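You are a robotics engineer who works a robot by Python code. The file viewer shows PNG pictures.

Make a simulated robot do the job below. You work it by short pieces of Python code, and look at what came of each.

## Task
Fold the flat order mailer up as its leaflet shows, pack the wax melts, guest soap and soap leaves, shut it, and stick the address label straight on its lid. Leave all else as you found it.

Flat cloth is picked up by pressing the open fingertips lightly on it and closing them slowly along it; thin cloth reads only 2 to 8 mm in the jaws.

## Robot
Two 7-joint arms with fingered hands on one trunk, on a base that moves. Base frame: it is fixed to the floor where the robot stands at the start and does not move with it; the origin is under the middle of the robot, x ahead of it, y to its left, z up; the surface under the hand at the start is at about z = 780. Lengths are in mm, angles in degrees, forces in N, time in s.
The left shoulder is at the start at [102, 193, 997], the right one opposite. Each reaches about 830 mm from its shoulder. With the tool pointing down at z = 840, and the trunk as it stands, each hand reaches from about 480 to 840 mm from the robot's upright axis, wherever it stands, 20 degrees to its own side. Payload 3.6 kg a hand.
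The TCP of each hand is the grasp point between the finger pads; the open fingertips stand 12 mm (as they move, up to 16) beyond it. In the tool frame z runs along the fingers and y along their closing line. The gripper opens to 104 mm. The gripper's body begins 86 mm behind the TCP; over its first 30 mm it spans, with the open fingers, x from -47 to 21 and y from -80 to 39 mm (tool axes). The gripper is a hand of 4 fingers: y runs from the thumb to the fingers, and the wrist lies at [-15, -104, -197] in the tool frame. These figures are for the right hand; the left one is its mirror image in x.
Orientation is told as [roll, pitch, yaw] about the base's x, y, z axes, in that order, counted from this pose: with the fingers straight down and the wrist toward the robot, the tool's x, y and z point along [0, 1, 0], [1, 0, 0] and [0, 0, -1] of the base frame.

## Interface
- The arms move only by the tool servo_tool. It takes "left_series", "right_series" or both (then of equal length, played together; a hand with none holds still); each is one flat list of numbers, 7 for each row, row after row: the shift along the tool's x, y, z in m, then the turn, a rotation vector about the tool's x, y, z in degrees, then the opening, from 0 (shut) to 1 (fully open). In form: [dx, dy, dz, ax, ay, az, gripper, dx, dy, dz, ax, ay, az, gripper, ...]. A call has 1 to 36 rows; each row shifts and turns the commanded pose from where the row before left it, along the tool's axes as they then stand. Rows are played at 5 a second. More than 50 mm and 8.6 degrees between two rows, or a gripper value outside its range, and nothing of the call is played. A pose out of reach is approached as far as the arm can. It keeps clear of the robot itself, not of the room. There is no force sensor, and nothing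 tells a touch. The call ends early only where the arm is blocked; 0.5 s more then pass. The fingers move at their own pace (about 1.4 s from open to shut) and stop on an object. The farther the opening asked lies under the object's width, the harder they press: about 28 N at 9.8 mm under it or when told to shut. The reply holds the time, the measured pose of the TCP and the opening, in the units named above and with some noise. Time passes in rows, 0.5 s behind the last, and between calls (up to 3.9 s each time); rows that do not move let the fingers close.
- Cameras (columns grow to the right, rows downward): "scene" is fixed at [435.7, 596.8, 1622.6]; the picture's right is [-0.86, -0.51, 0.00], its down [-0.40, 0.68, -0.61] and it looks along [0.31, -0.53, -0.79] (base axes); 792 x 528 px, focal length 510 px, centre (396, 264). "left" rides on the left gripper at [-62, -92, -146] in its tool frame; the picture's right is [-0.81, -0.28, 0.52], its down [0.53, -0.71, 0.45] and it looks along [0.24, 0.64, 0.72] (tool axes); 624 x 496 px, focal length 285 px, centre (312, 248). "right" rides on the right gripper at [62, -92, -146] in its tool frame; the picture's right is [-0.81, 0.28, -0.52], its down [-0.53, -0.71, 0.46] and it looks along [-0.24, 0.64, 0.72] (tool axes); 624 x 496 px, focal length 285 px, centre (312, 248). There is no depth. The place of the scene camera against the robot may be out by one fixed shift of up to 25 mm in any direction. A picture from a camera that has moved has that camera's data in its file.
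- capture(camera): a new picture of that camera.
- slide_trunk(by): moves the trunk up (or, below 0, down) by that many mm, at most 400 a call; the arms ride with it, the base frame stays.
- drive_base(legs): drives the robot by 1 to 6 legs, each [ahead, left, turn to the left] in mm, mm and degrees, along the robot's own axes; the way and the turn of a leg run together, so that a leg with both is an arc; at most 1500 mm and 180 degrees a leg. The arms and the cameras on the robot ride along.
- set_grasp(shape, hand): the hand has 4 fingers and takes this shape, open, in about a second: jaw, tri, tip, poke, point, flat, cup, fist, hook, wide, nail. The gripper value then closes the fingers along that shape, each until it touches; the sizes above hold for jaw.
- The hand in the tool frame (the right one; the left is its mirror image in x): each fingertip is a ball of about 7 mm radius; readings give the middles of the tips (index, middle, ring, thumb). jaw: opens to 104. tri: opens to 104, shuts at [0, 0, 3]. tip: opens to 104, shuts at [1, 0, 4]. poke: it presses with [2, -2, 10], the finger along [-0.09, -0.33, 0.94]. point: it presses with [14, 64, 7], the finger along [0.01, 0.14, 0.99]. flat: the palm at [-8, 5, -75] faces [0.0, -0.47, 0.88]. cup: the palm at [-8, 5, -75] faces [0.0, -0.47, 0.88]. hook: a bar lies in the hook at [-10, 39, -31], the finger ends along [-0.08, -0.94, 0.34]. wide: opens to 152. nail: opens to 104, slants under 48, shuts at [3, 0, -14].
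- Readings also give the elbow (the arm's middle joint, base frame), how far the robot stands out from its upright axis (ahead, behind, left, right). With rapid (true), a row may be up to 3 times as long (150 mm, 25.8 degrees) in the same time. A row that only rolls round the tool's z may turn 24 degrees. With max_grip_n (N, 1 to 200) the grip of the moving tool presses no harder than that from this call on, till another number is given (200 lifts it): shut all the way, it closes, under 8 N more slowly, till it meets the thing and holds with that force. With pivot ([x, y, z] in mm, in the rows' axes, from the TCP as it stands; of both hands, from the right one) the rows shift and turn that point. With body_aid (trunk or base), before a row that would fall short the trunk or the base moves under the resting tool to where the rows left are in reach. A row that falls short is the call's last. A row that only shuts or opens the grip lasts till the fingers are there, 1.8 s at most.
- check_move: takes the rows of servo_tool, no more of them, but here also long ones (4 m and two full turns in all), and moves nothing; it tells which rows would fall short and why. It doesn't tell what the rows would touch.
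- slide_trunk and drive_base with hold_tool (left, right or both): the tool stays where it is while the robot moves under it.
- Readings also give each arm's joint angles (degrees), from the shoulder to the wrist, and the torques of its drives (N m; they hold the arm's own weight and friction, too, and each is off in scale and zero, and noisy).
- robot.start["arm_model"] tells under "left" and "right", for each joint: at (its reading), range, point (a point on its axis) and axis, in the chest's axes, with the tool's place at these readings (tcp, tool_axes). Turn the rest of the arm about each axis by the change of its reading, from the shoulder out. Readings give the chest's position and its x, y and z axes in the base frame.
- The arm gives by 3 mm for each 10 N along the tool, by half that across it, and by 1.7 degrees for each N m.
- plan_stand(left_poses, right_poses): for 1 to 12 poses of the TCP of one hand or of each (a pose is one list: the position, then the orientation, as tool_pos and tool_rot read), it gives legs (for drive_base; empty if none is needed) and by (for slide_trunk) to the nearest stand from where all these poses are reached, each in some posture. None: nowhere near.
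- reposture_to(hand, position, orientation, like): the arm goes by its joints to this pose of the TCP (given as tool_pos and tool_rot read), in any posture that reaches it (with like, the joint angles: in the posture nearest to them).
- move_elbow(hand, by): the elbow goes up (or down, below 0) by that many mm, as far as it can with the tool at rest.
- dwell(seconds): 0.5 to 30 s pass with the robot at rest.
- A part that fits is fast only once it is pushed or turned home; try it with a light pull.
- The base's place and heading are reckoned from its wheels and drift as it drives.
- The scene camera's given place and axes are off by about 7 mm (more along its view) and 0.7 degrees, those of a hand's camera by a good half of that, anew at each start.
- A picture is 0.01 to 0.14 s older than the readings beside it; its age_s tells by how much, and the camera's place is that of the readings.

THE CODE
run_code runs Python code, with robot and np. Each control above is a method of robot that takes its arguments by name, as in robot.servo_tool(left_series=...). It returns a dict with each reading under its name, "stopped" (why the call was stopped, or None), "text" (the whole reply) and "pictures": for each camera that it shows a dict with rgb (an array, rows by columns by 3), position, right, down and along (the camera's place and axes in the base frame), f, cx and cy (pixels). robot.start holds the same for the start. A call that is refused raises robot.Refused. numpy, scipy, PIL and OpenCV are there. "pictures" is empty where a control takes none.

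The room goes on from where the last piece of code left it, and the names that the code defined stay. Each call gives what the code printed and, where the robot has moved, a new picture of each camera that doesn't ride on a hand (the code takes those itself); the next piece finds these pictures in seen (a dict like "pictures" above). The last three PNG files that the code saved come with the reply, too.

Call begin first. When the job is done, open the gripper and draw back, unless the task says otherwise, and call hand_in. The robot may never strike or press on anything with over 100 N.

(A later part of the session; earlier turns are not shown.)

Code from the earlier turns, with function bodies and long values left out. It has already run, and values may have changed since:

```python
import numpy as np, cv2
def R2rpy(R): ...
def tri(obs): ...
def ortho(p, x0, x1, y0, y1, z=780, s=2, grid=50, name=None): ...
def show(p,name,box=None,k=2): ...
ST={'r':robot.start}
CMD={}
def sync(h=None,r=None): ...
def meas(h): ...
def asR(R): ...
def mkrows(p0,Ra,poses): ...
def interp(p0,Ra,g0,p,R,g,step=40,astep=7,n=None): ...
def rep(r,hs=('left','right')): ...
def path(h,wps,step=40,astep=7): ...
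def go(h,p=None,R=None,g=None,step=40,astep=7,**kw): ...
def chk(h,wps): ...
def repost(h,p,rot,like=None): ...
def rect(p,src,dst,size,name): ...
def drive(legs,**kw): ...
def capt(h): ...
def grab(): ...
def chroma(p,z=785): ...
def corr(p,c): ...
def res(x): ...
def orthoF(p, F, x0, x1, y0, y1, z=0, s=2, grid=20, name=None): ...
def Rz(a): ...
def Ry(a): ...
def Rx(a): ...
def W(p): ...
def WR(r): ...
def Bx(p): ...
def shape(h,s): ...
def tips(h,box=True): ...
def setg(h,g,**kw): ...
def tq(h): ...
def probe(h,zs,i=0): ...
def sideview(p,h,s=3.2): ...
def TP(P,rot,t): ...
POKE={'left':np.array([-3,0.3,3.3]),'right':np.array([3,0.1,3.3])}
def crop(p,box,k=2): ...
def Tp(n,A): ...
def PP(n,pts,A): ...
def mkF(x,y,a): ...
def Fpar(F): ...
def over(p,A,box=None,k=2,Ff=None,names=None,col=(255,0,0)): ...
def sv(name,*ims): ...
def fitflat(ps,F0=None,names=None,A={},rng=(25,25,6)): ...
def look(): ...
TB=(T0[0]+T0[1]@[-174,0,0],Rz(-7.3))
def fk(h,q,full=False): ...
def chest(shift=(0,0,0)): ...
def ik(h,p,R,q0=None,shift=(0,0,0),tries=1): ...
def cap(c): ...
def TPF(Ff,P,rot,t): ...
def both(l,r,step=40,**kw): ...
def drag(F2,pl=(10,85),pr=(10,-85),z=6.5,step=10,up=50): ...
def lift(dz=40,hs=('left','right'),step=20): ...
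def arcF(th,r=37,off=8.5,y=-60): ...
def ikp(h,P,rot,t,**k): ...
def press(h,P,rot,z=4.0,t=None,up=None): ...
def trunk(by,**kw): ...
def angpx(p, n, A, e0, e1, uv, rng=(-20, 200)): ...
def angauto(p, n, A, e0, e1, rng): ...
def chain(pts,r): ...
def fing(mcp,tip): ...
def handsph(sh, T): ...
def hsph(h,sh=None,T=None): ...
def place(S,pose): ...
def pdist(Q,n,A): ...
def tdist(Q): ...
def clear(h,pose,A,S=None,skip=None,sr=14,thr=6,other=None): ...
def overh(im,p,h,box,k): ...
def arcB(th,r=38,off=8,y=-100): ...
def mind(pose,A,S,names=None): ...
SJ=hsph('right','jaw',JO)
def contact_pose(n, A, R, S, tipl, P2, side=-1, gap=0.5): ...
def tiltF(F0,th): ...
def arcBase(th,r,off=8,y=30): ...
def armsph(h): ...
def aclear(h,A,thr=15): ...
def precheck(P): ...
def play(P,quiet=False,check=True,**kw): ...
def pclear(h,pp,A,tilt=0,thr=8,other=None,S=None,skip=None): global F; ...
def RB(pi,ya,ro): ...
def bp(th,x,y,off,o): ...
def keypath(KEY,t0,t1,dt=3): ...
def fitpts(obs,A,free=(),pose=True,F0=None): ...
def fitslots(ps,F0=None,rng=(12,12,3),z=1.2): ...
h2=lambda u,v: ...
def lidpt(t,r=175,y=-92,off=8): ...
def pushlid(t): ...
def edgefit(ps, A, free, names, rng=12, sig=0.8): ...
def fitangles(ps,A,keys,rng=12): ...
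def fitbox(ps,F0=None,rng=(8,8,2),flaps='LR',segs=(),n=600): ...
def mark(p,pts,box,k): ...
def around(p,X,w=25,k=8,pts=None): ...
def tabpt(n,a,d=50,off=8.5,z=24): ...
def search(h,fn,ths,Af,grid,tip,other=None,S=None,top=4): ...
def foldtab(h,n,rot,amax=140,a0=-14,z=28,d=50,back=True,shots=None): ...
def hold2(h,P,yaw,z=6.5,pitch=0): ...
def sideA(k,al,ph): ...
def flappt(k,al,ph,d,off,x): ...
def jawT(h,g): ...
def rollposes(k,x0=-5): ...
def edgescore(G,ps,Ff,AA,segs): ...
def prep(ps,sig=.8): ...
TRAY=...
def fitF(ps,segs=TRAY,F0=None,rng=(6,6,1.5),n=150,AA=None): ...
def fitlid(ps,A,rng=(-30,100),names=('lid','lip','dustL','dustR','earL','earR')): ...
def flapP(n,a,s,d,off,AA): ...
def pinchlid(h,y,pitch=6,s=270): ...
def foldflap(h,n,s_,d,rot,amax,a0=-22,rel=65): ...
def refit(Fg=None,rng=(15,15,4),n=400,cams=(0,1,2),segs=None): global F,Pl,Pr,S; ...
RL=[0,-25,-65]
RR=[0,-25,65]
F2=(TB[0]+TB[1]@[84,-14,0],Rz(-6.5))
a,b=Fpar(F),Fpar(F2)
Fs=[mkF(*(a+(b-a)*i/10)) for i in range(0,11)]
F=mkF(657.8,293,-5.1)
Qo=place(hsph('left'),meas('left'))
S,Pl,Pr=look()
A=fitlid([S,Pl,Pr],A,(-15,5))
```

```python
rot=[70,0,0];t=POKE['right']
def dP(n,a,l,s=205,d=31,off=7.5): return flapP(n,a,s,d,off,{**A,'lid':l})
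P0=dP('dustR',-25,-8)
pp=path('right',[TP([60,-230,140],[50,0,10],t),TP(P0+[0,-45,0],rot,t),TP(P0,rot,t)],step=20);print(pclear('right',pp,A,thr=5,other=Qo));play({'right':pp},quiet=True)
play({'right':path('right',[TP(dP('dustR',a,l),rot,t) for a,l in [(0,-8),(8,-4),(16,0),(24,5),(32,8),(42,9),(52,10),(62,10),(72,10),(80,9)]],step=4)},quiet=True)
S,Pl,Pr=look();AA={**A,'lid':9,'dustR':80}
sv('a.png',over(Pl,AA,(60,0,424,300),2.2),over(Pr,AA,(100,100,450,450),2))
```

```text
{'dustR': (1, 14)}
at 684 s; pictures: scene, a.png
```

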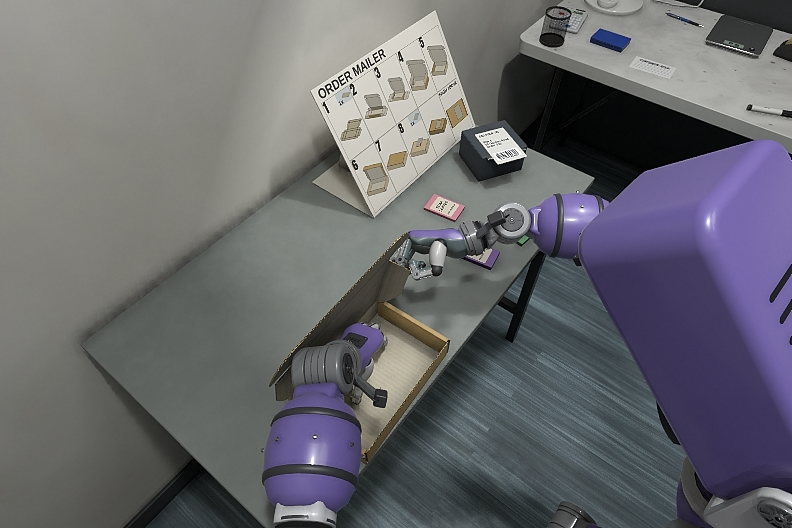

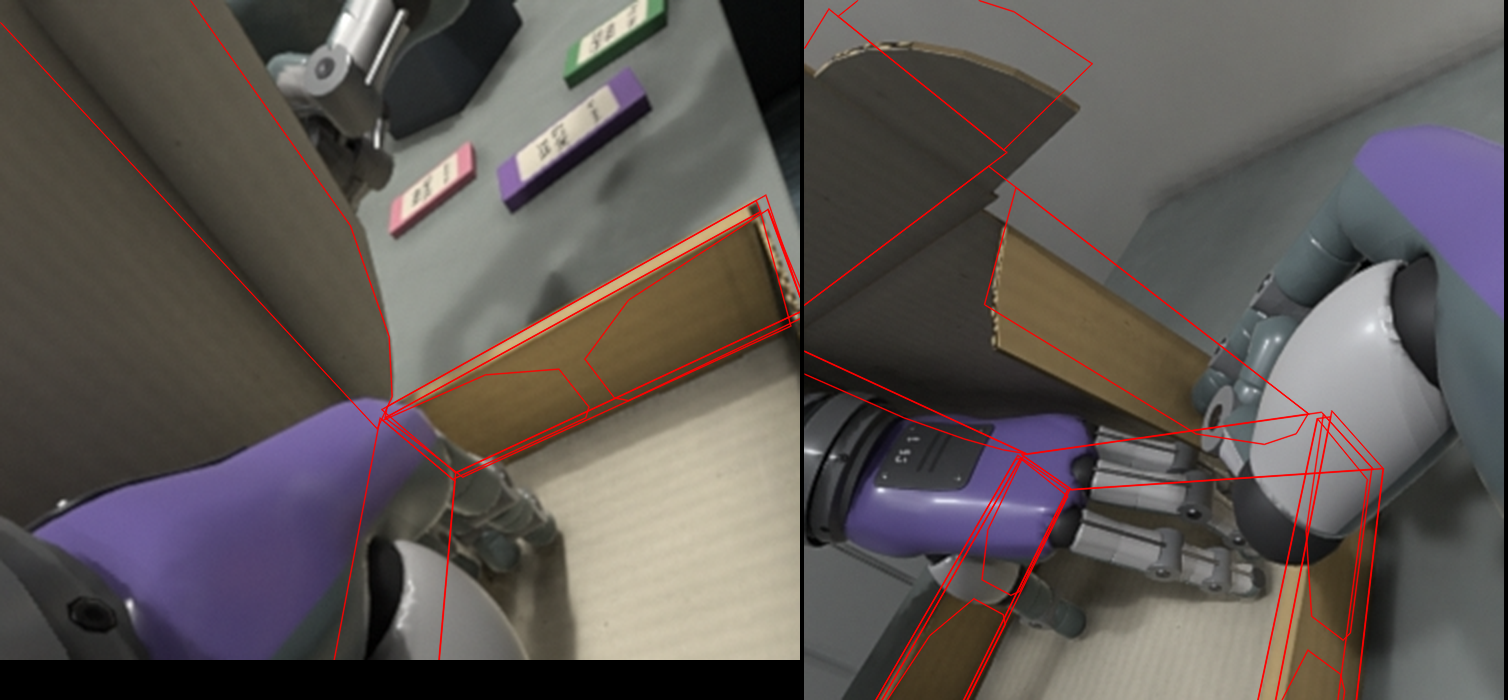

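```python
print(tips('right')[0]);ims=[]
for P in ([42,-112,122],[46,-102,122],[50,-94,122]):
    go('right',*TP(P,rot,t),step=3,quiet=True);Pr=cap('right');Pl=cap('left')
    AA=fitlid([Pr],{**A,'dustR':110},(-10,22),names=('lid','lip','earR'));AA=fitangles([Pr,Pl],AA,['dustR'],30);print(tips('right')[0])
    ims.append(over(Pr,AA,(100,100,400,400),2))
sv('a.png',*ims)
```

```text
[  41.  -126.4  119.6]
lid 13.0
{'dustR': 115.0}
[  40.4 -115.8  120. ]
lid -3.0
{'dustR': 124.0}
[  50.1 -101.   121. ]
lid 22.0
{'dustR': 123.0}
[ 48.6 -95.1 119.7]
at 691 s; pictures: scene, a.png
```

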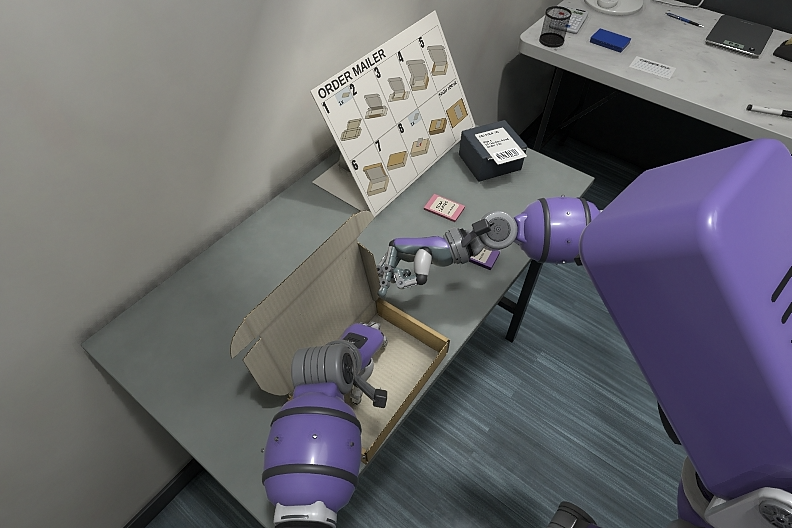

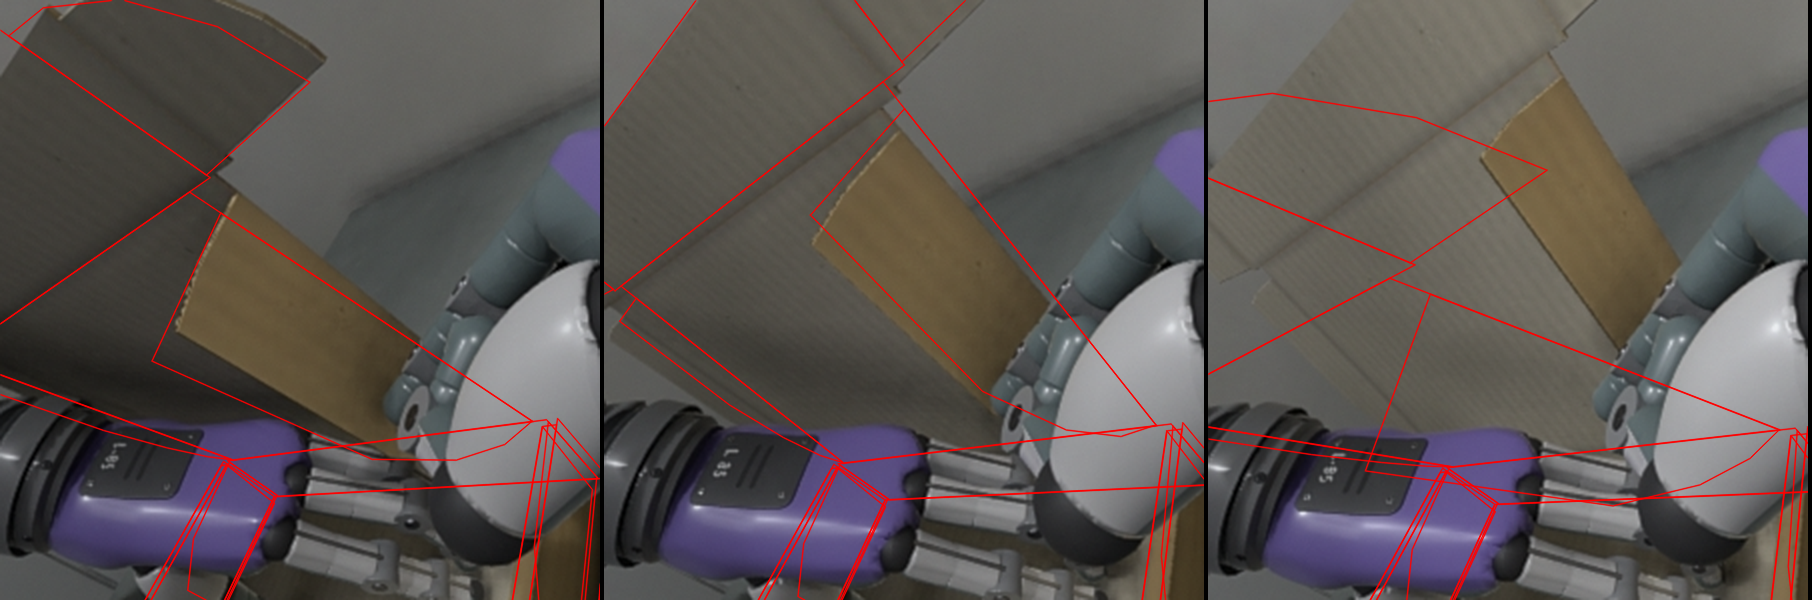

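```python
go('right',*TP([30,-100,122],rot,t),step=10,quiet=True);go('right',*TP([20,-200,130],rot,t),quiet=True)
go('right',W([-10,-200,160]),WR([20,-20,45]),quiet=True)
robot.dwell(seconds=.5);S,Pl,Pr=look();F=fitF([S,Pl,Pr],rng=(4,4,1.5),n=60)
A=fitlid([S,Pr,Pl],{**A,'dustR':75},(-22,2),names=('lid','lip','earR','earL','dustL'));A=fitangles([S,Pr,Pl],A,['dustR'],20)
sv('a.png',over(Pl,A,(60,0,424,300),2),over(Pr,A,(100,0,450,400),1.7),over(S,A,(300,190,450,360),3))
```

```text
tray [659.7 294.   -4.6] -313
lid -4.0
{'dustR': 73.0}
at 698 s; pictures: scene, a.png
```

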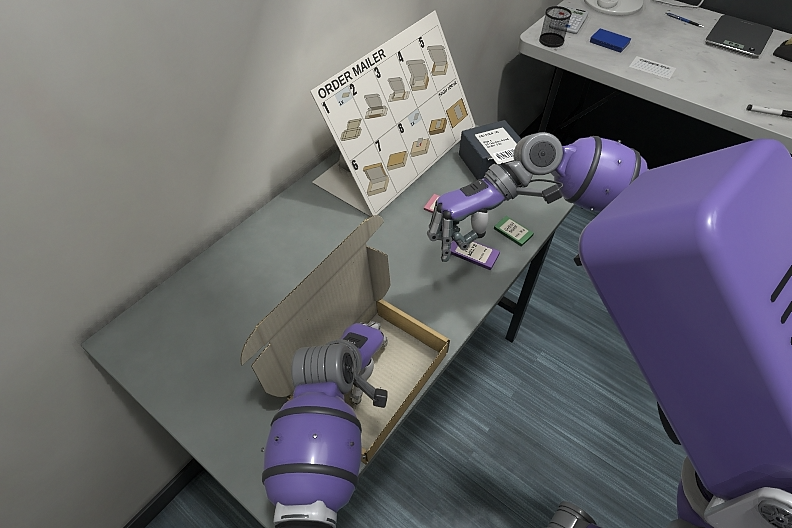

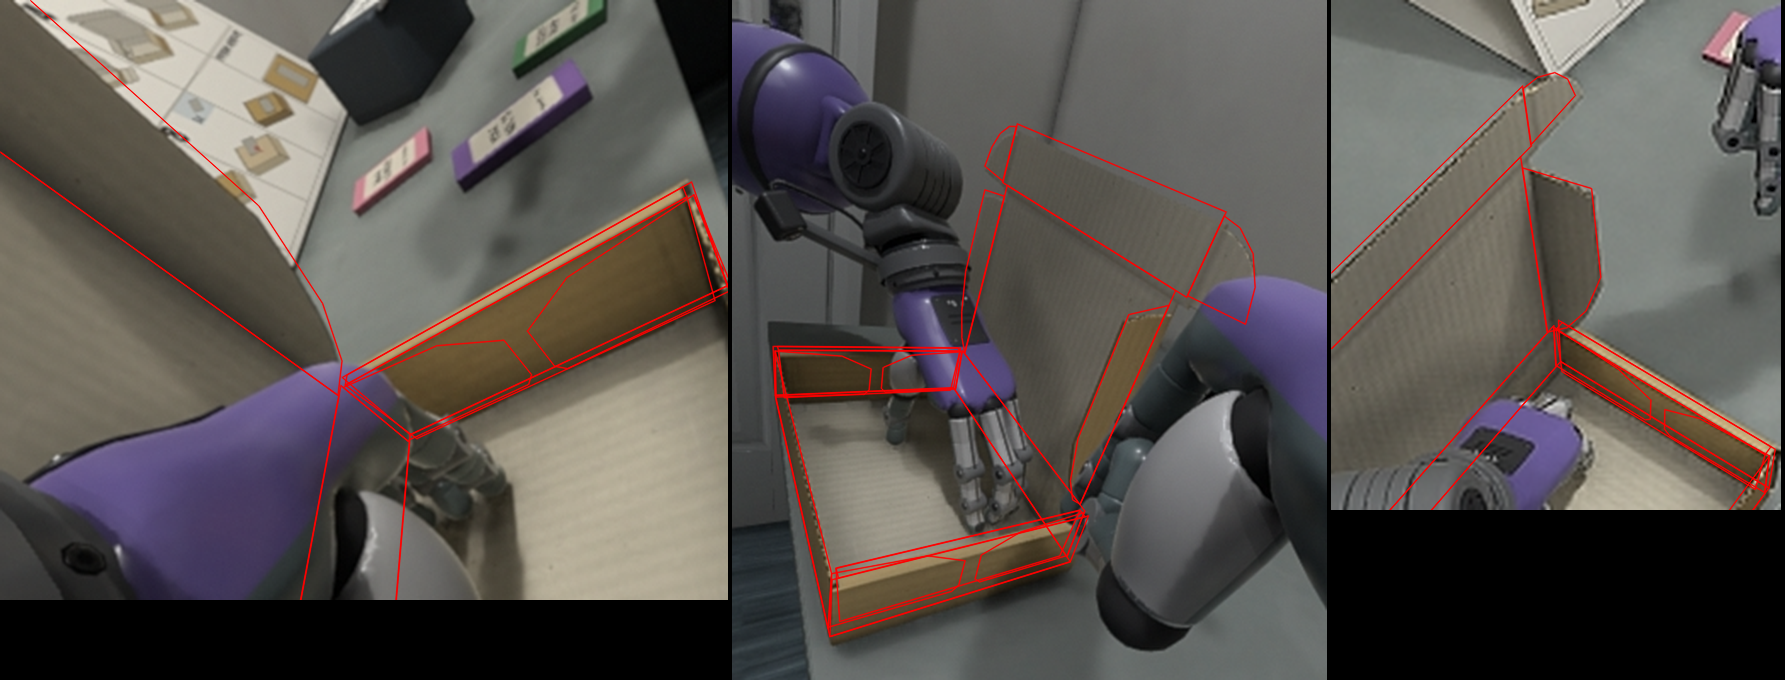

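```python
def pinchroll(h,n,s_,d,a_list,ro=88,back=14):
    sg=1 if h=='left' else -1;par='lid' if n.startswith('dust') else 'lip';y0=112 if par=='lid' else 121.5;out=[]
    Rn,_=Tp(par,A);up=Rn[:,0]
    for a,off,fo in a_list:
        Tt=flapP(n,a,s_,d,off,A);Ff=PP(par,(s_,sg*(y0-back)),A)-Rn[:,2]*fo
        yv=Ff-Tt;dist=np.linalg.norm(yv);yv/=dist
        xv=up*(-sg);zv=np.cross(xv,yv);R=np.stack([xv,yv,zv],1);g=(dist-15)/103.5
        out.append((*TP(Tt,R,jawT(h,g)[3]),g,a))
    return out
AL=[(73,24,16),(73,9,9),(85,8,8),(97,8,7.5),(109,8,7.5),(120,7.5,7),(130,7,7),(141,6,6.5)]
Qo=place(hsph('left'),meas('left'))
PR=pinchroll('right','dustR',225,27,AL)
for p,R,g,a in PR: print(a,round(g,2),R2rpy(F[1].T@R),clear('right',(p,R),{**A,'dustR':a},S=hsph('right','jaw',jawT('right',g)),thr=3,other=Qo),'%d/%d'%ik('right',p,R)[1:])
```

```text
73 0.4 [93.2  2.5 52.3] {} 64/9
73 0.28 [92.8  2.9 43.5] {'lid': 0, 'dustR': 0} 38/9
85 0.26 [92.3  3.3 35.5] {'lid': -1, 'dustR': -1} 16/9
97 0.24 [91.9  3.5 27.9] {'lid': -1, 'dustR': -1} 0/23
109 0.22 [91.4  3.8 19.8] {'lid': -1, 'dustR': -1} 0/35
120 0.19 [90.8  3.9 11.6] {'lid': -2, 'dustR': -2} 0/49
130 0.17 [90.2  4.   3.6] {'lid': -1, 'dustR': -2} 0/48
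141 0.13 [89.5  4.  -6.5] {'lid': -2, 'dustR': -3} 0/54
at 698 s; pictures: none, as the robot has not moved
```

```python
def pinchroll(h,n,s_,d,a_list,back=14,ymax=24):
    sg=1 if h=='left' else -1;par='lid' if n.startswith('dust') else 'lip';y0=112 if par=='lid' else 121.5;out=[]
    Rn,_=Tp(par,A);up=Rn[:,0];nb=-Rn[:,2];yin=np.array([0,-sg,0.])
    for a,off,fo in a_list:
        Tt=flapP(n,a,s_,d,off,A);Ff=PP(par,(s_,sg*(y0-back)),A)+nb*fo
        dx=(Ff-Tt)@nb;dy=min((Ff-Tt)@yin,dx*np.tan(np.radians(ymax)))
        yv=nb*dx+yin*dy;dist=np.linalg.norm(yv);yv/=dist
        xv=up*(-sg);zv=np.cross(xv,yv);R=np.stack([xv,yv,zv],1);g=(dist-15)/103.5
        out.append((*TP(Tt,R,jawT(h,g)[3]),g,a))
    return out
def runpinch(h,n,s_,d,AL,dw=1.5):
    oh='left' if h=='right' else 'right';sg=1 if h=='left' else -1;Qo=place(hsph(oh),meas(oh))
    PR=pinchroll(h,n,s_,d,AL)
    for p,R,g,a in PR[:2]+PR[-1:]: print(a,round(g,2),clear(h,(p,R),{**A,n:a},S=hsph(h,'jaw',jawT(h,g)),thr=3,other=Qo),'%d/%d'%ik(h,p,R)[1:])
    p,R,g,a=PR[0];pre=(p+F[1]@[-8,45*sg,0],R,g)
    if ST['r'][h+'_shape']!='jaw': shape(h,'jaw')
    setg(h,g)
    pp=path(h,[pre,(p,R,g)],step=20);print(pclear(h,pp,A,S=hsph(h,'jaw',jawT(h,g)),thr=5,other=Qo));play({h:pp},quiet=True)
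    play({h:path(h,[r[:3] for r in PR[1:]],step=3,astep=3)});ST['r']=robot.dwell(seconds=dw)
    ims=[over(cap(h),{**A,n:AL[-1][0]},(100,100,450,450) if h=='right' else (174,100,524,450),1.7)];print(ST['r'][h+'_gripper_width'])
    play({h:path(h,[r[:3] for r in PR[-2::-1]]+[pre],step=8,astep=5)},quiet=True);robot.dwell(seconds=.5)
    ims.append(over(cap(h),{**A,n:90},(100,100,450,450) if h=='right' else (174,100,524,450),1.7))
    return ims
go('right',W([40,-235,150]),WR([60,0,25]),quiet=True)
ims=runpinch('right','dustR',225,27,AL)
S=cap('scene');sv('a.png',*ims,over(S,{**A,'dustR':90},(300,190,450,360),3))
```

```text
73 0.22 {} 0/22
73 0.2 {'lid': 0, 'dustR': 0} 0/27
141 0.13 {'lid': -2, 'dustR': -3} 0/54
{}
Traceback (most recent call last):
  File "code111", line 26, in <module>
    ims=runpinch('right','dustR',225,27,AL)
  File "code111", line 19, in runpinch
    pp=path(h,[pre,(p,R,g)],step=20);print(pclear(h,pp,A,S=hsph(h,'jaw',jawT(h,g)),thr=5,other=Qo));play({h:pp},quiet=True)
                                                                                                    ~~~~^^^^^^^^^^^^^^^^^^^
  File "code49", line 14, in play
    if 'every row is in reach' not in t or 'short' in t: raise RuntimeError('PRECHECK: '+' | '.join(l for l in t.split('\n') if 'fingertips at' not in l))
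                                                         ^^^^^^^^^^^^^^^^^^^^^^^^^^^^^^^^^^^^^^^^^^^^^^^^^^^^^^^^^^^^^^^^^^^^^^^^^^^^^^^^^^^^^^^^^^^^^^^^^
RuntimeError: PRECHECK: right hand would fall short: row 5 (row 5: the arm is stretched; short by 12.0 mm and 6.0 degrees; another posture of the arm reaches the last pose; with body_aid the robot looks for a place from which the rows are in reach)
at 706 s; pictures: scene
```

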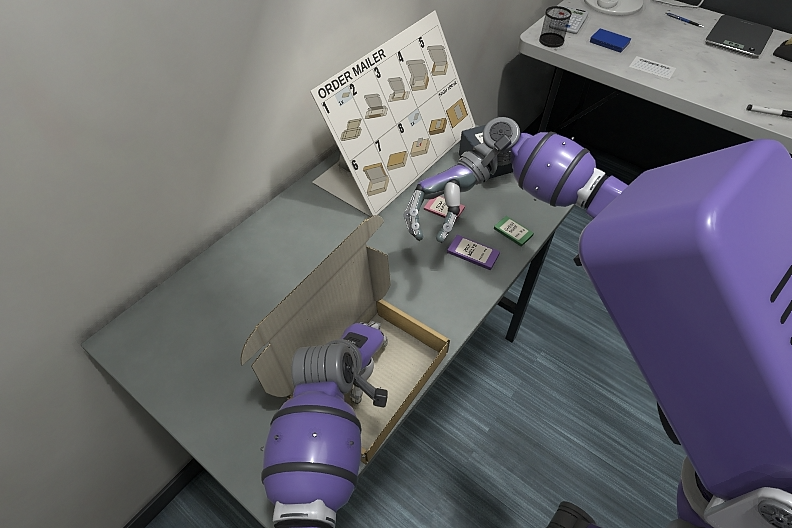

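```python
def runpinch(h,n,s_,d,AL,dw=1.5):
    oh='left' if h=='right' else 'right';sg=1 if h=='left' else -1;Qo=place(hsph(oh),meas(oh))
    PR=pinchroll(h,n,s_,d,AL,ymax=22)
    p,R,g,a=PR[0];pre=(p+F[1]@[-4,32*sg,0],Rz(14*sg)@R,g)
    if ST['r'][h+'_shape']!='jaw': shape(h,'jaw')
    setg(h,g)
    pp=path(h,[pre,(p,R,g)],step=20);print(pclear(h,pp,A,S=hsph(h,'jaw',jawT(h,g)),thr=5,other=Qo));play({h:pp},quiet=True)
    play({h:path(h,[r[:3] for r in PR[1:]],step=3,astep=3)});ST['r']=robot.dwell(seconds=dw)
    bx=(100,100,450,450) if h=='right' else (174,100,524,450)
    ims=[over(cap(h),{**A,n:AL[-1][0]},bx,1.7)];print(ST['r'][h+'_gripper_width'])
    play({h:path(h,[r[:3] for r in PR[-2::-1]]+[pre],step=8,astep=5)},quiet=True);robot.dwell(seconds=.5)
    ims.append(over(cap(h),{**A,n:90},bx,1.7))
    return ims
ims=runpinch('right','dustR',225,27,AL)
S=cap('scene');sv('a.png',*ims,over(S,{**A,'dustR':90},(300,190,450,360),3))
```

```text
{}
right pos [731.2 184.3 924.7] rot [ 90.    3.6 -11.2] w 18.6 err [ 0.4 -4.2 -1.4] aerr [ 0.4 -0.5 -0.1] q [ 70.3  44.8 -40.8  88.6 128.8 -22.3  19.7]
18.1
at 722 s; pictures: scene, a.png
```

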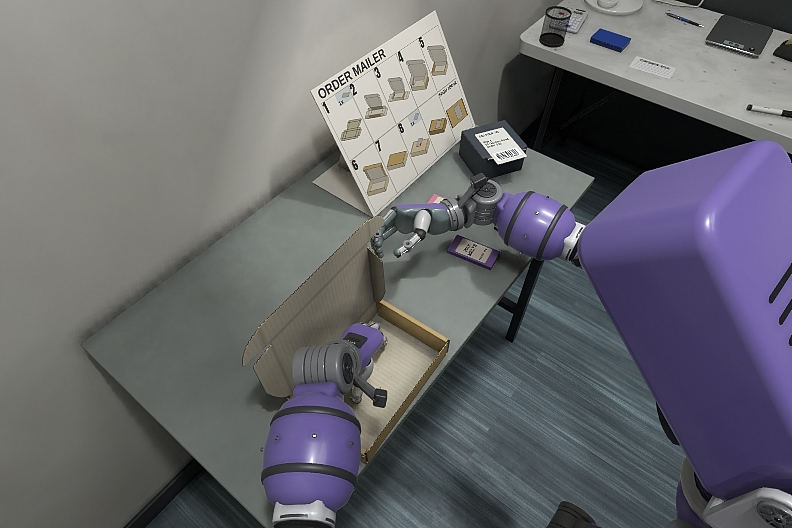

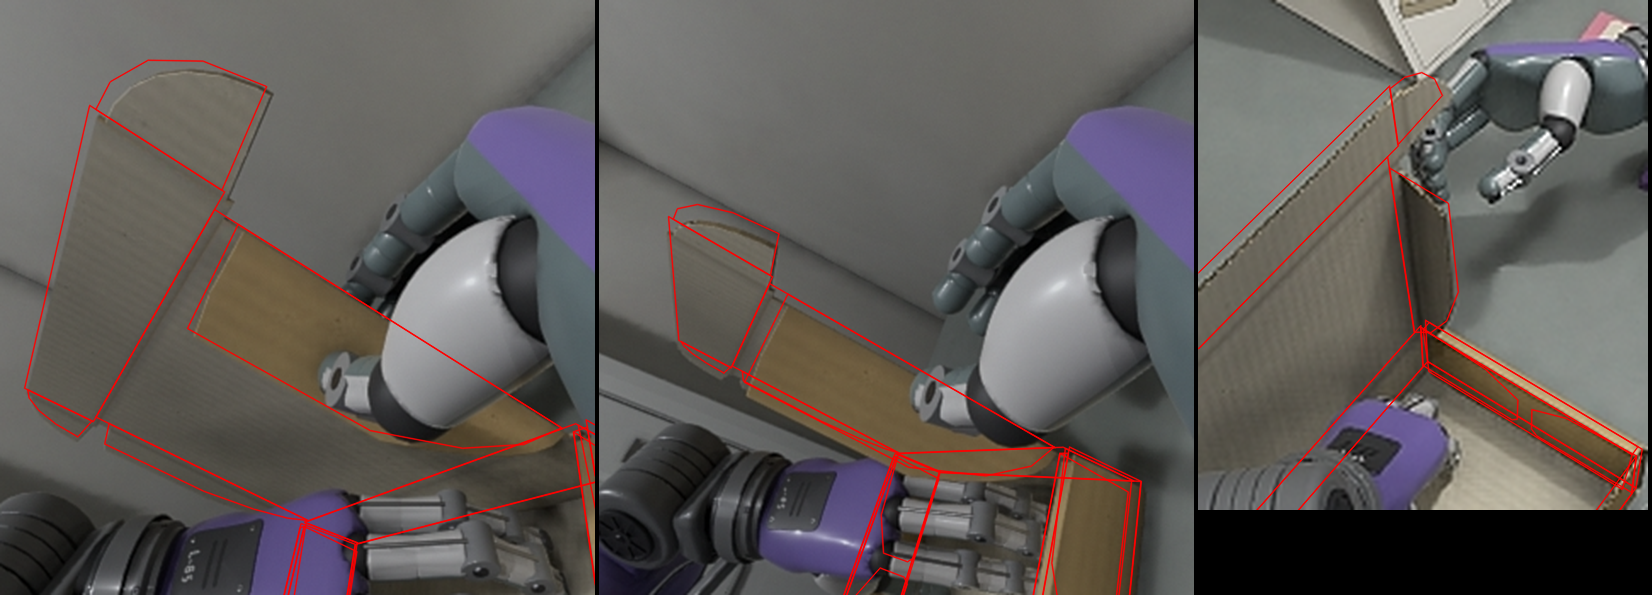

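```python
A.update(dustR=93,lid=-3)
go('right',CMD['right'][0]+F[1]@[0,-45,30],quiet=True);shape('right','poke');ST['r']=robot.dwell(seconds=.5)
def earpush(h,n,lmax=16):
    sg=1 if h=='left' else -1;rot=[-70*sg,0,0];t=POKE[h];oh='left' if h=='right' else 'right';Qo=place(hsph(oh),meas(oh))
    eP=lambda a,l,off=7.5:dP(n,a,l,304,27,off)
    P0=eP(-28,A['lid'])
    pp=path(h,[TP(P0+[0,45*sg,0],rot,t),TP(P0,rot,t)],step=20);print(pclear(h,pp,A,thr=5,other=Qo));play({h:pp},quiet=True)
    play({h:path(h,[TP(eP(a,l),rot,t) for a,l in [(0,A['lid']),(8,3),(16,9),(24,lmax-2),(34,lmax),(46,lmax),(58,lmax),(70,lmax-1),(82,lmax-2)]],step=4)},quiet=True)
    p=cap(h);return over(p,{**A,'lid':lmax-2,n:82},(100,100,450,450) if h=='right' else (174,100,524,450),1.8)
i1=earpush('right','earR');S=cap('scene')
sv('a.png',i1,over(S,{**A,'lid':14,'earR':82},(300,190,470,360),3))
```

```text
{'earR': (2, 6)}
at 736 s; pictures: scene, a.png
```

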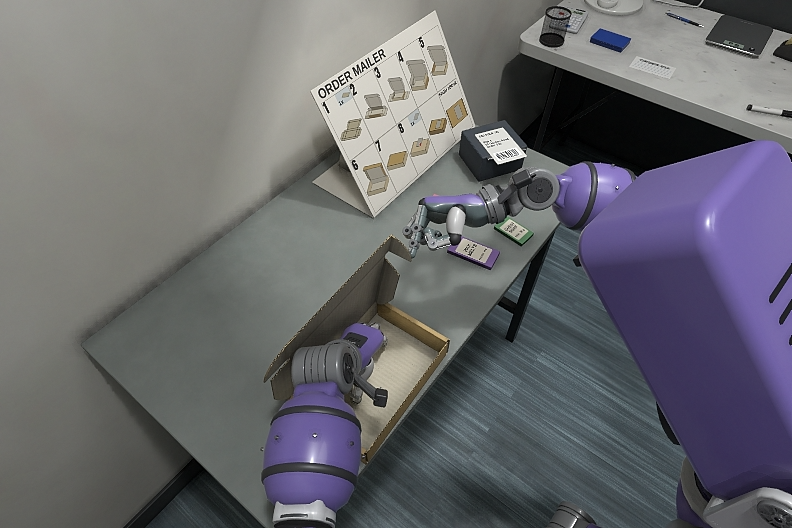

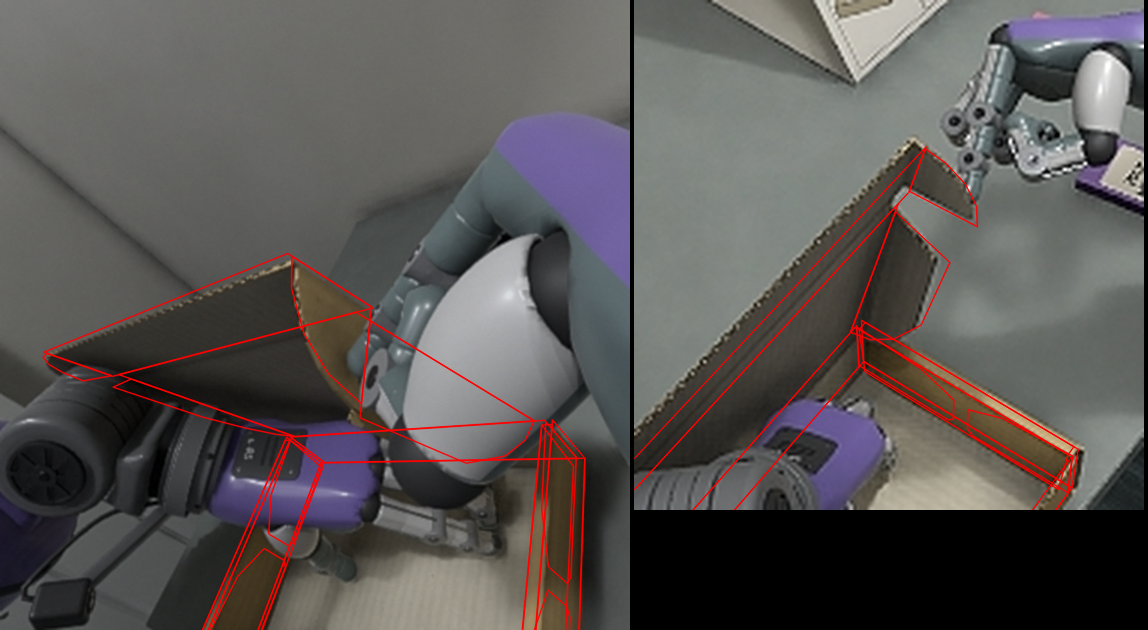

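```python
rot=[70,0,0];t=POKE['right']
play({'right':path('right',[TP(dP('earR',a,l,304,26),rot,t) for a,l in [(92,12),(102,10)]]+[TP(dP('earR',70,9,304,26,45),rot,t)],step=4)},quiet=True)
go('right',CMD['right'][0]+F[1]@[0,-25,0],quiet=True)
robot.dwell(seconds=.5);S,Pl,Pr=look()
A=fitlid([S,Pr],{**A,'earR':60},(-6,14),names=('lid','lip','dustL','dustR'));A=fitangles([S,Pr],A,['lip'],6);A=fitangles([S,Pr],A,['earR','dustR'],15)
sv('a.png',over(Pr,A,(100,100,450,450),1.8),over(S,A,(300,190,470,360),3))
```

```text
lid 4.0
{'lip': -3.0}
{'earR': 45.0, 'dustR': 99.0}
at 744 s; pictures: scene, a.png
```

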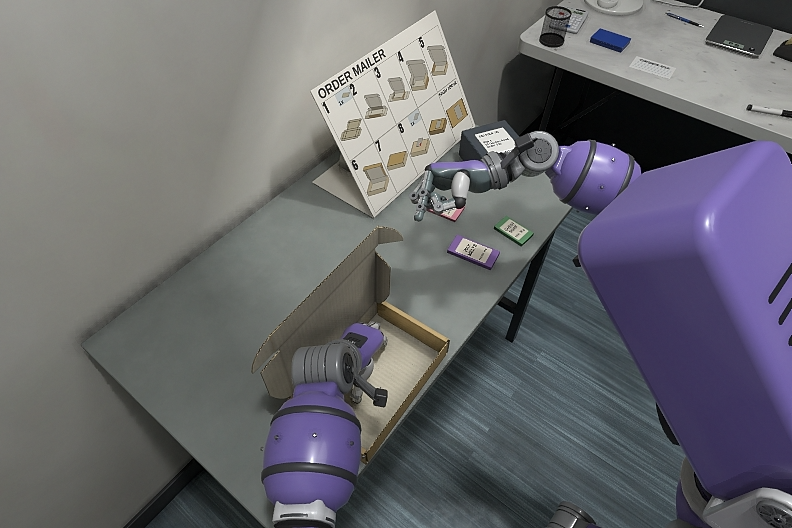

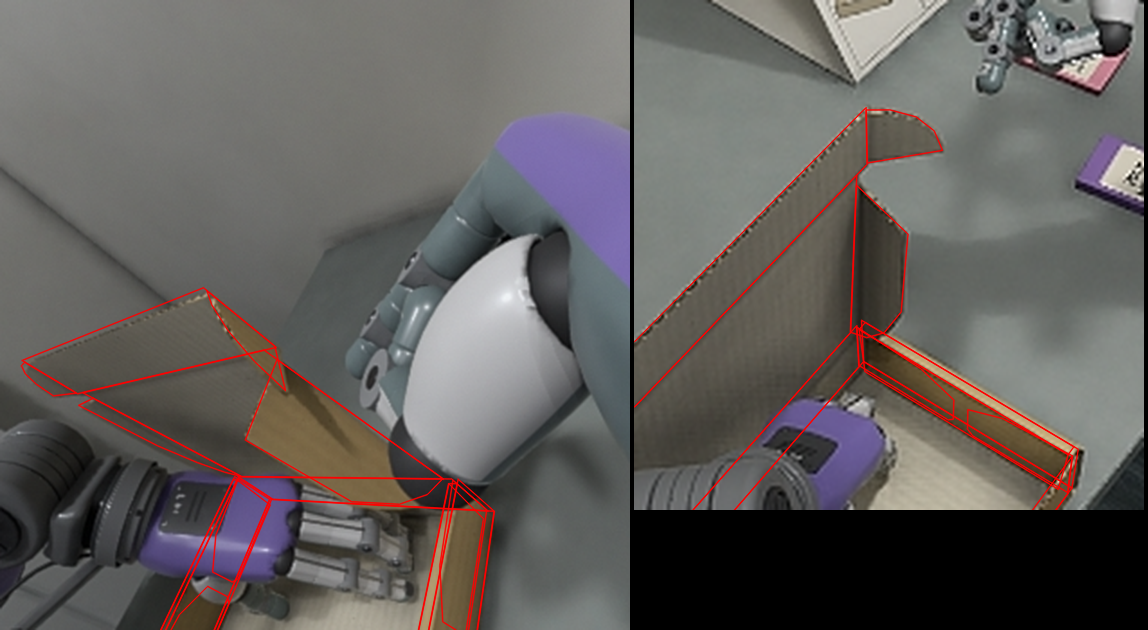

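```python
_pr=pinchroll
def pinchroll(h,n,s_,d,a_list,back=14,ymax=24):
    out=[];l0=A['lid']
    for it in a_list:
        if len(it)>3: A['lid']=it[3]
        out+=_pr(h,n,s_,d,[it[:3]],back,ymax)
    A['lid']=l0;return out
l0=A['lid']
EL=[(45,22,26,l0),(45,8.5,12,l0),(55,8,10,l0+4),(65,8,9,10),(78,8,8,11),(90,8,7.5,11),(102,8,7.5,11),(114,8,7.5,11),(126,7.5,7,11),(137,7,7,11)]
ims=runpinch('right','earR',305,25,EL,dw=1)
S=cap('scene');A=fitlid([S,cap('right')],{**A,'earR':90},(-6,14),names=('lid','lip','dustL','dustR'));A=fitangles([S],A,['earR'],20)
sv('a.png',*ims,over(S,A,(300,190,470,360),3))
```

```text
{}
right pos [ 692.9  175.  1000.4] rot [89.6 -8.1 -4. ] w 15.5 err [ 2.3 -5.4 -1.3] aerr [-0.3 -0.1 -0.4] q [ 70.1  49.  -33.1  94.2 137.1 -30.8   9.2]
13.8
lid 14.0
{'earR': 76.0}
at 763 s; pictures: scene, a.png
```

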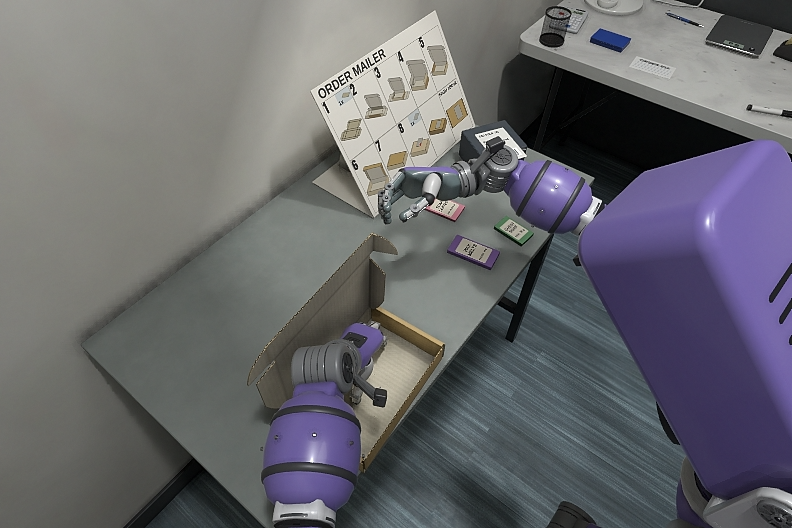

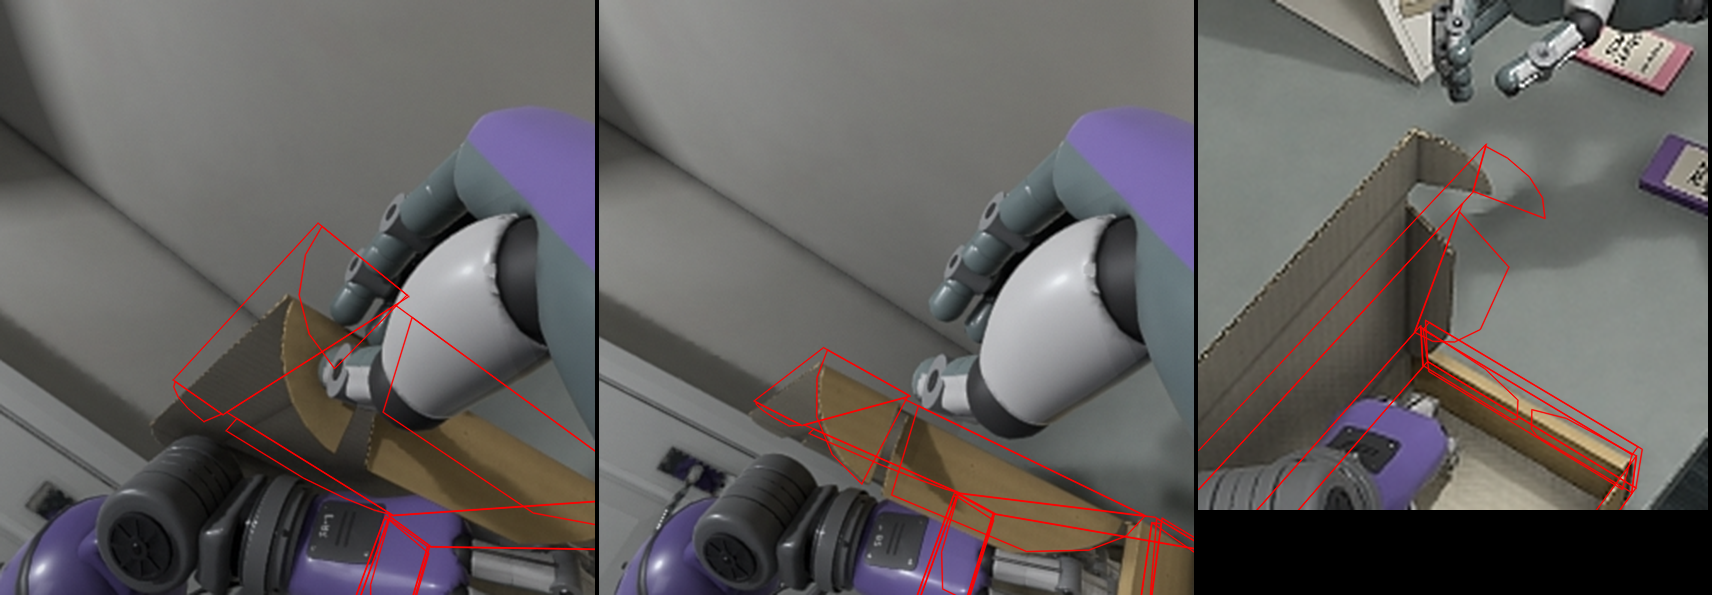

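```python
go('right',W([0,-210,230]),WR([30,-10,40]),quiet=True)
refit(mkF(660,308,-5),rng=(10,10,3),n=300)
A=fitlid([S,Pr],{**A,'earR':55},(-4,14),names=('lid','lip','dustL','dustR'));A=fitangles([S,Pr],A,['earR','dustR'],15)
Qo=place(hsph('left'),meas('left'));print(tips('left'))
sv('a.png',over(Pr,A,(0,0,450,450),1.5),over(S,A,(230,190,470,480),2.4))
```

```text
tray [659.6 306.8  -3.1] -297
tray [657.9 307.8  -3.2] -123
tray [661.8 307.   -3.5] -98
tray [660.9 302.7  -3.4] -131
F [660.2 305.9  -3.4] TB [86.6  5.5  0. ]
lid 5.0
{'earR': 70.0, 'dustR': 100.0}
[[ 24.8 -80.    9.5]
 [ 40.8 -75.6   8.8]
 [ 55.5 -71.5  13.3]
 [  1.1  33.7   9.7]]
at 769 s; pictures: scene, a.png
```

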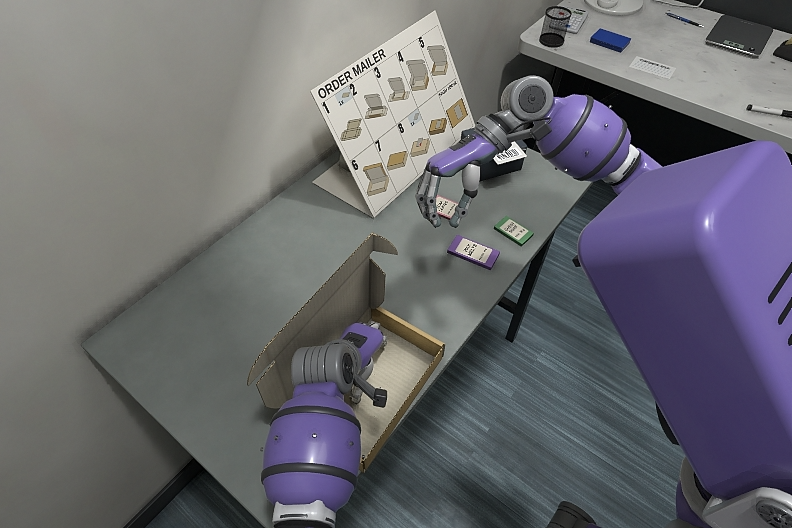

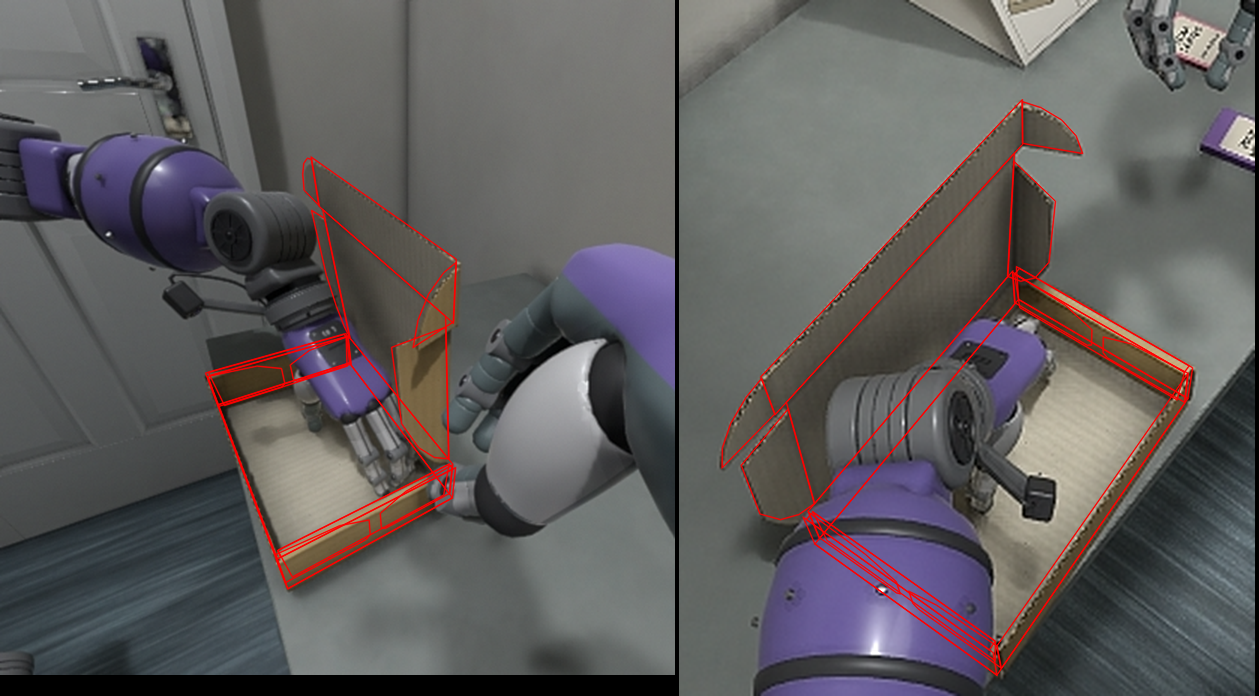

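```python
def toproll(h,n,AL,s_=306,d=25,back=15):
    sg=1 if h=='left' else -1;out=[];Rn,_=Tp('lip',A);up=Rn[:,0];nb=-Rn[:,2];yin=np.array([0,-sg,0.])
    for a,off,fo in AL:
        Tt=flapP(n,a,s_,d,off,A);Ff=PP('lip',(s_,sg*(121.5-back)),A)+nb*fo
        dx=(Ff-Tt)@nb;dy=(Ff-Tt)@yin;ang=max(np.arctan2(dy,dx)-np.arcsin(6/np.hypot(dx,dy)),np.radians(0))
        yv=nb*np.cos(ang)+yin*np.sin(ang);dist=(dx-6*np.sin(ang)*-1)/np.cos(ang)
        zv=-up;xv=np.cross(yv,zv);R=np.stack([xv,yv,zv],1);g=(dist-15)/103.5
        out.append((*TP(Tt,R,jawT(h,g)[3]),g,a))
    return out
def runtop(h,n,a0,amax=137,dw=1):
    oh='left' if h=='right' else 'right';sg=1 if h=='left' else -1;Qo=place(hsph(oh),meas(oh))
    AL=[(a0,17,15),(a0,8.5,7)]+[(a,8,7) for a in np.linspace(a0,amax,7)[1:]]
    PR=toproll(h,n,AL)
    for p,R,g,a in PR[:2]+PR[-1:]: print(a,round(g,2),clear(h,(p,R),{**A,n:a},S=hsph(h,'jaw',jawT(h,g)),thr=3,other=Qo),'%d/%d'%ik(h,p,R)[1:])
    p,R,g,a=PR[0];pre=(p-R[:,2]*55,R,g)
    if ST['r'][h+'_shape']!='jaw': shape(h,'jaw')
    setg(h,g)
    pp=path(h,[(W([20,190*sg,270]),),pre,(p,R,g)],step=20);print(pclear(h,pp,A,S=hsph(h,'jaw',jawT(h,g)),thr=5,other=Qo));play({h:pp},quiet=True)
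    play({h:path(h,[r[:3] for r in PR[1:]],step=3,astep=3)});ST['r']=robot.dwell(seconds=dw)
    bx=(150,200,400,450) if h=='right' else (224,200,474,450)
    ims=[over(cap(h),{**A,n:amax},bx,2.3)];print(ST['r'][h+'_gripper_width'])
    play({h:path(h,[r[:3] for r in PR[-2::-1]]+[pre],step=8,astep=5)},quiet=True);robot.dwell(seconds=.5)
    ims.append(over(cap(h),{**A,n:90},bx,2.3))
    return ims
A['lid']=6
ims=runtop('right','earR',70)
S=cap('scene');sv('a.png',*ims,over(S,{**A,'earR':90},(300,190,470,360),3))
```

```text
70 0.35 {} 0/41
70 0.26 {'lip': -1, 'earR': -1} 0/41
137.0 0.14 {'lip': -1, 'earR': -1} 0/32
{}
right pos [ 708.4  193.  1008.5] rot [ 0.2 -3.4 -3.5] w 15.8 err [ 0.1 -1.1  0. ] aerr [ 0.2 -0.4 -0.1] q [121.   34.8 -66.8  99.5  57.1 -90.2  55.2]
13.7
at 785 s; pictures: scene, a.png
```

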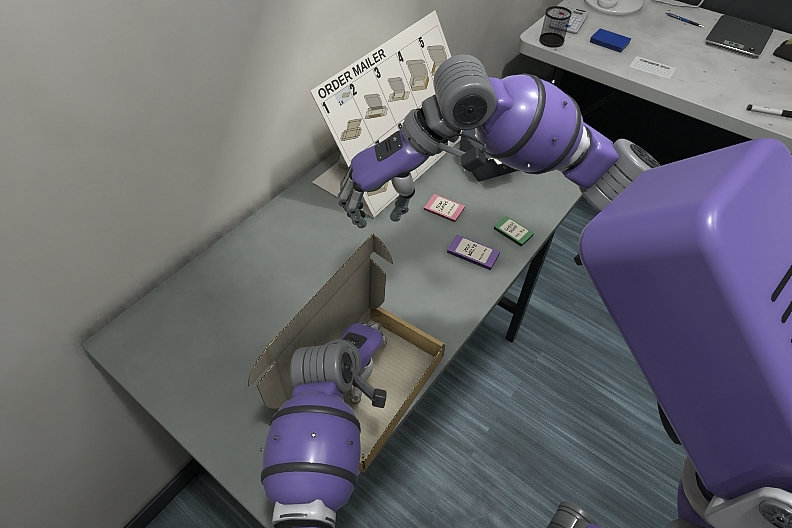

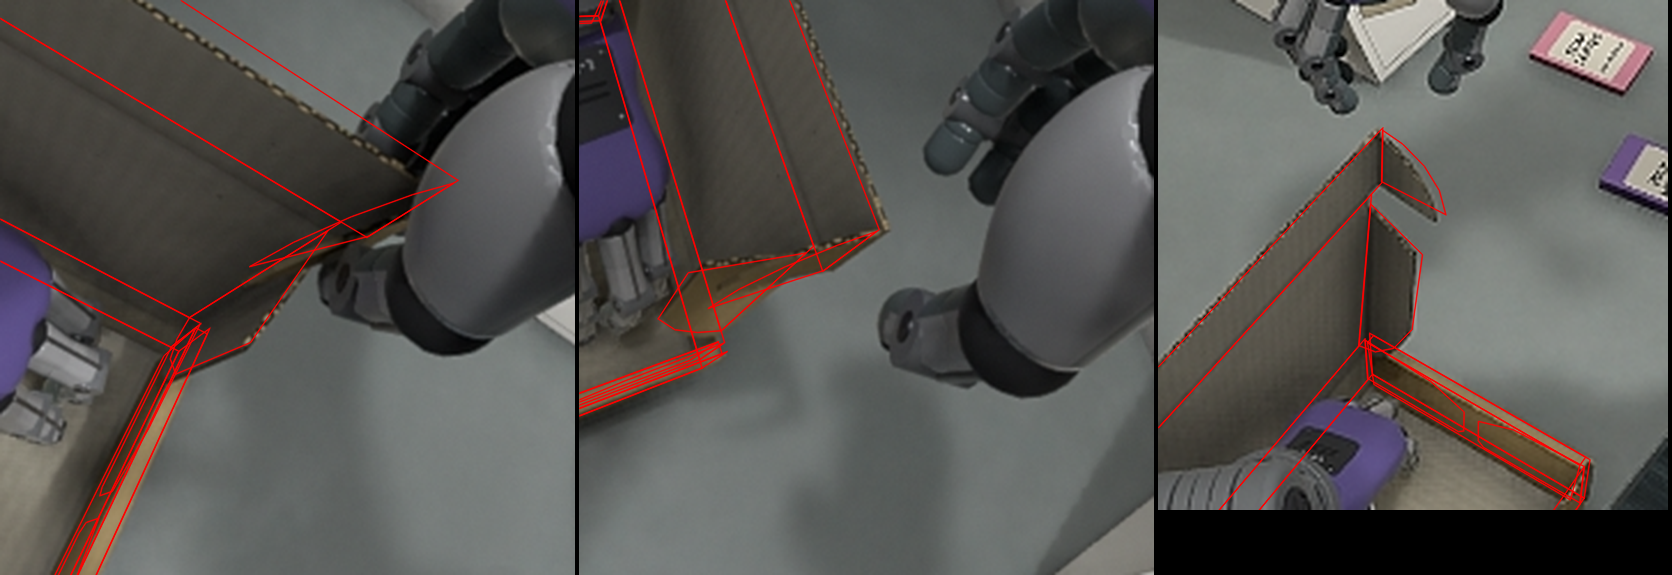

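```python
A.update(earR=97,lid=5)
go('right',W([-30,-210,250]),WR([10,-10,40]),quiet=True)
go('left',W([0,0,75]),step=12,quiet=True)
pp=path('left',[(W([-20,90,110]),WR([-5,-5,-70])),(W([-30,210,150]),WR([-15,-10,-55]))],step=25);print(pclear('left',pp,A,thr=10));play({'left':pp},quiet=True)
go('right',W([-50,-190,140]),WR([10,-10,55]),1.0,quiet=True)
refit(rng=(5,5,2),n=100)
A=fitlid([S,Pr,Pl],A,(-4,12),names=('lid','lip','dustL','dustR','earR'))
for yaw,x in ((45,8),(52,10),(60,12)):
    Q=place(SJ,(W([x,5,10]),WR([0,0,yaw])))
    print(yaw,[(l,{n:int(pdist(Q,n,{**A,'lid':l}).min()) for n in ('lid','dustR','earR','back')}) for l in (5,15,20)])
```

```text
{}
tray [658.1 309.   -3. ] -385
tray [657.  309.   -3.2] -175
tray [657.4 309.5  -3. ] -148
tray [659.9 302.4  -3.5] -136
F [658.1 307.   -3.2] TB [84.4  6.3  0. ]
lid 5.0
45 [(5, {'lid': 9, 'dustR': 32, 'earR': 38, 'back': 1}), (15, {'lid': 5, 'dustR': 12, 'earR': 15, 'back': 1}), (20, {'lid': 1, 'dustR': 5, 'earR': 5, 'back': 1})]
52 [(5, {'lid': 9, 'dustR': 19, 'earR': 24, 'back': 2}), (15, {'lid': 3, 'dustR': 0, 'earR': 1, 'back': 2}), (20, {'lid': -1, 'dustR': -5, 'earR': -8, 'back': 2})]
60 [(5, {'lid': 10, 'dustR': 5, 'earR': 8, 'back': 5}), (15, {'lid': 2, 'dustR': -13, 'earR': -14, 'back': 5}), (20, {'lid': -2, 'dustR': -16, 'earR': -22, 'back': 5})]
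at 795 s; pictures: scene
```

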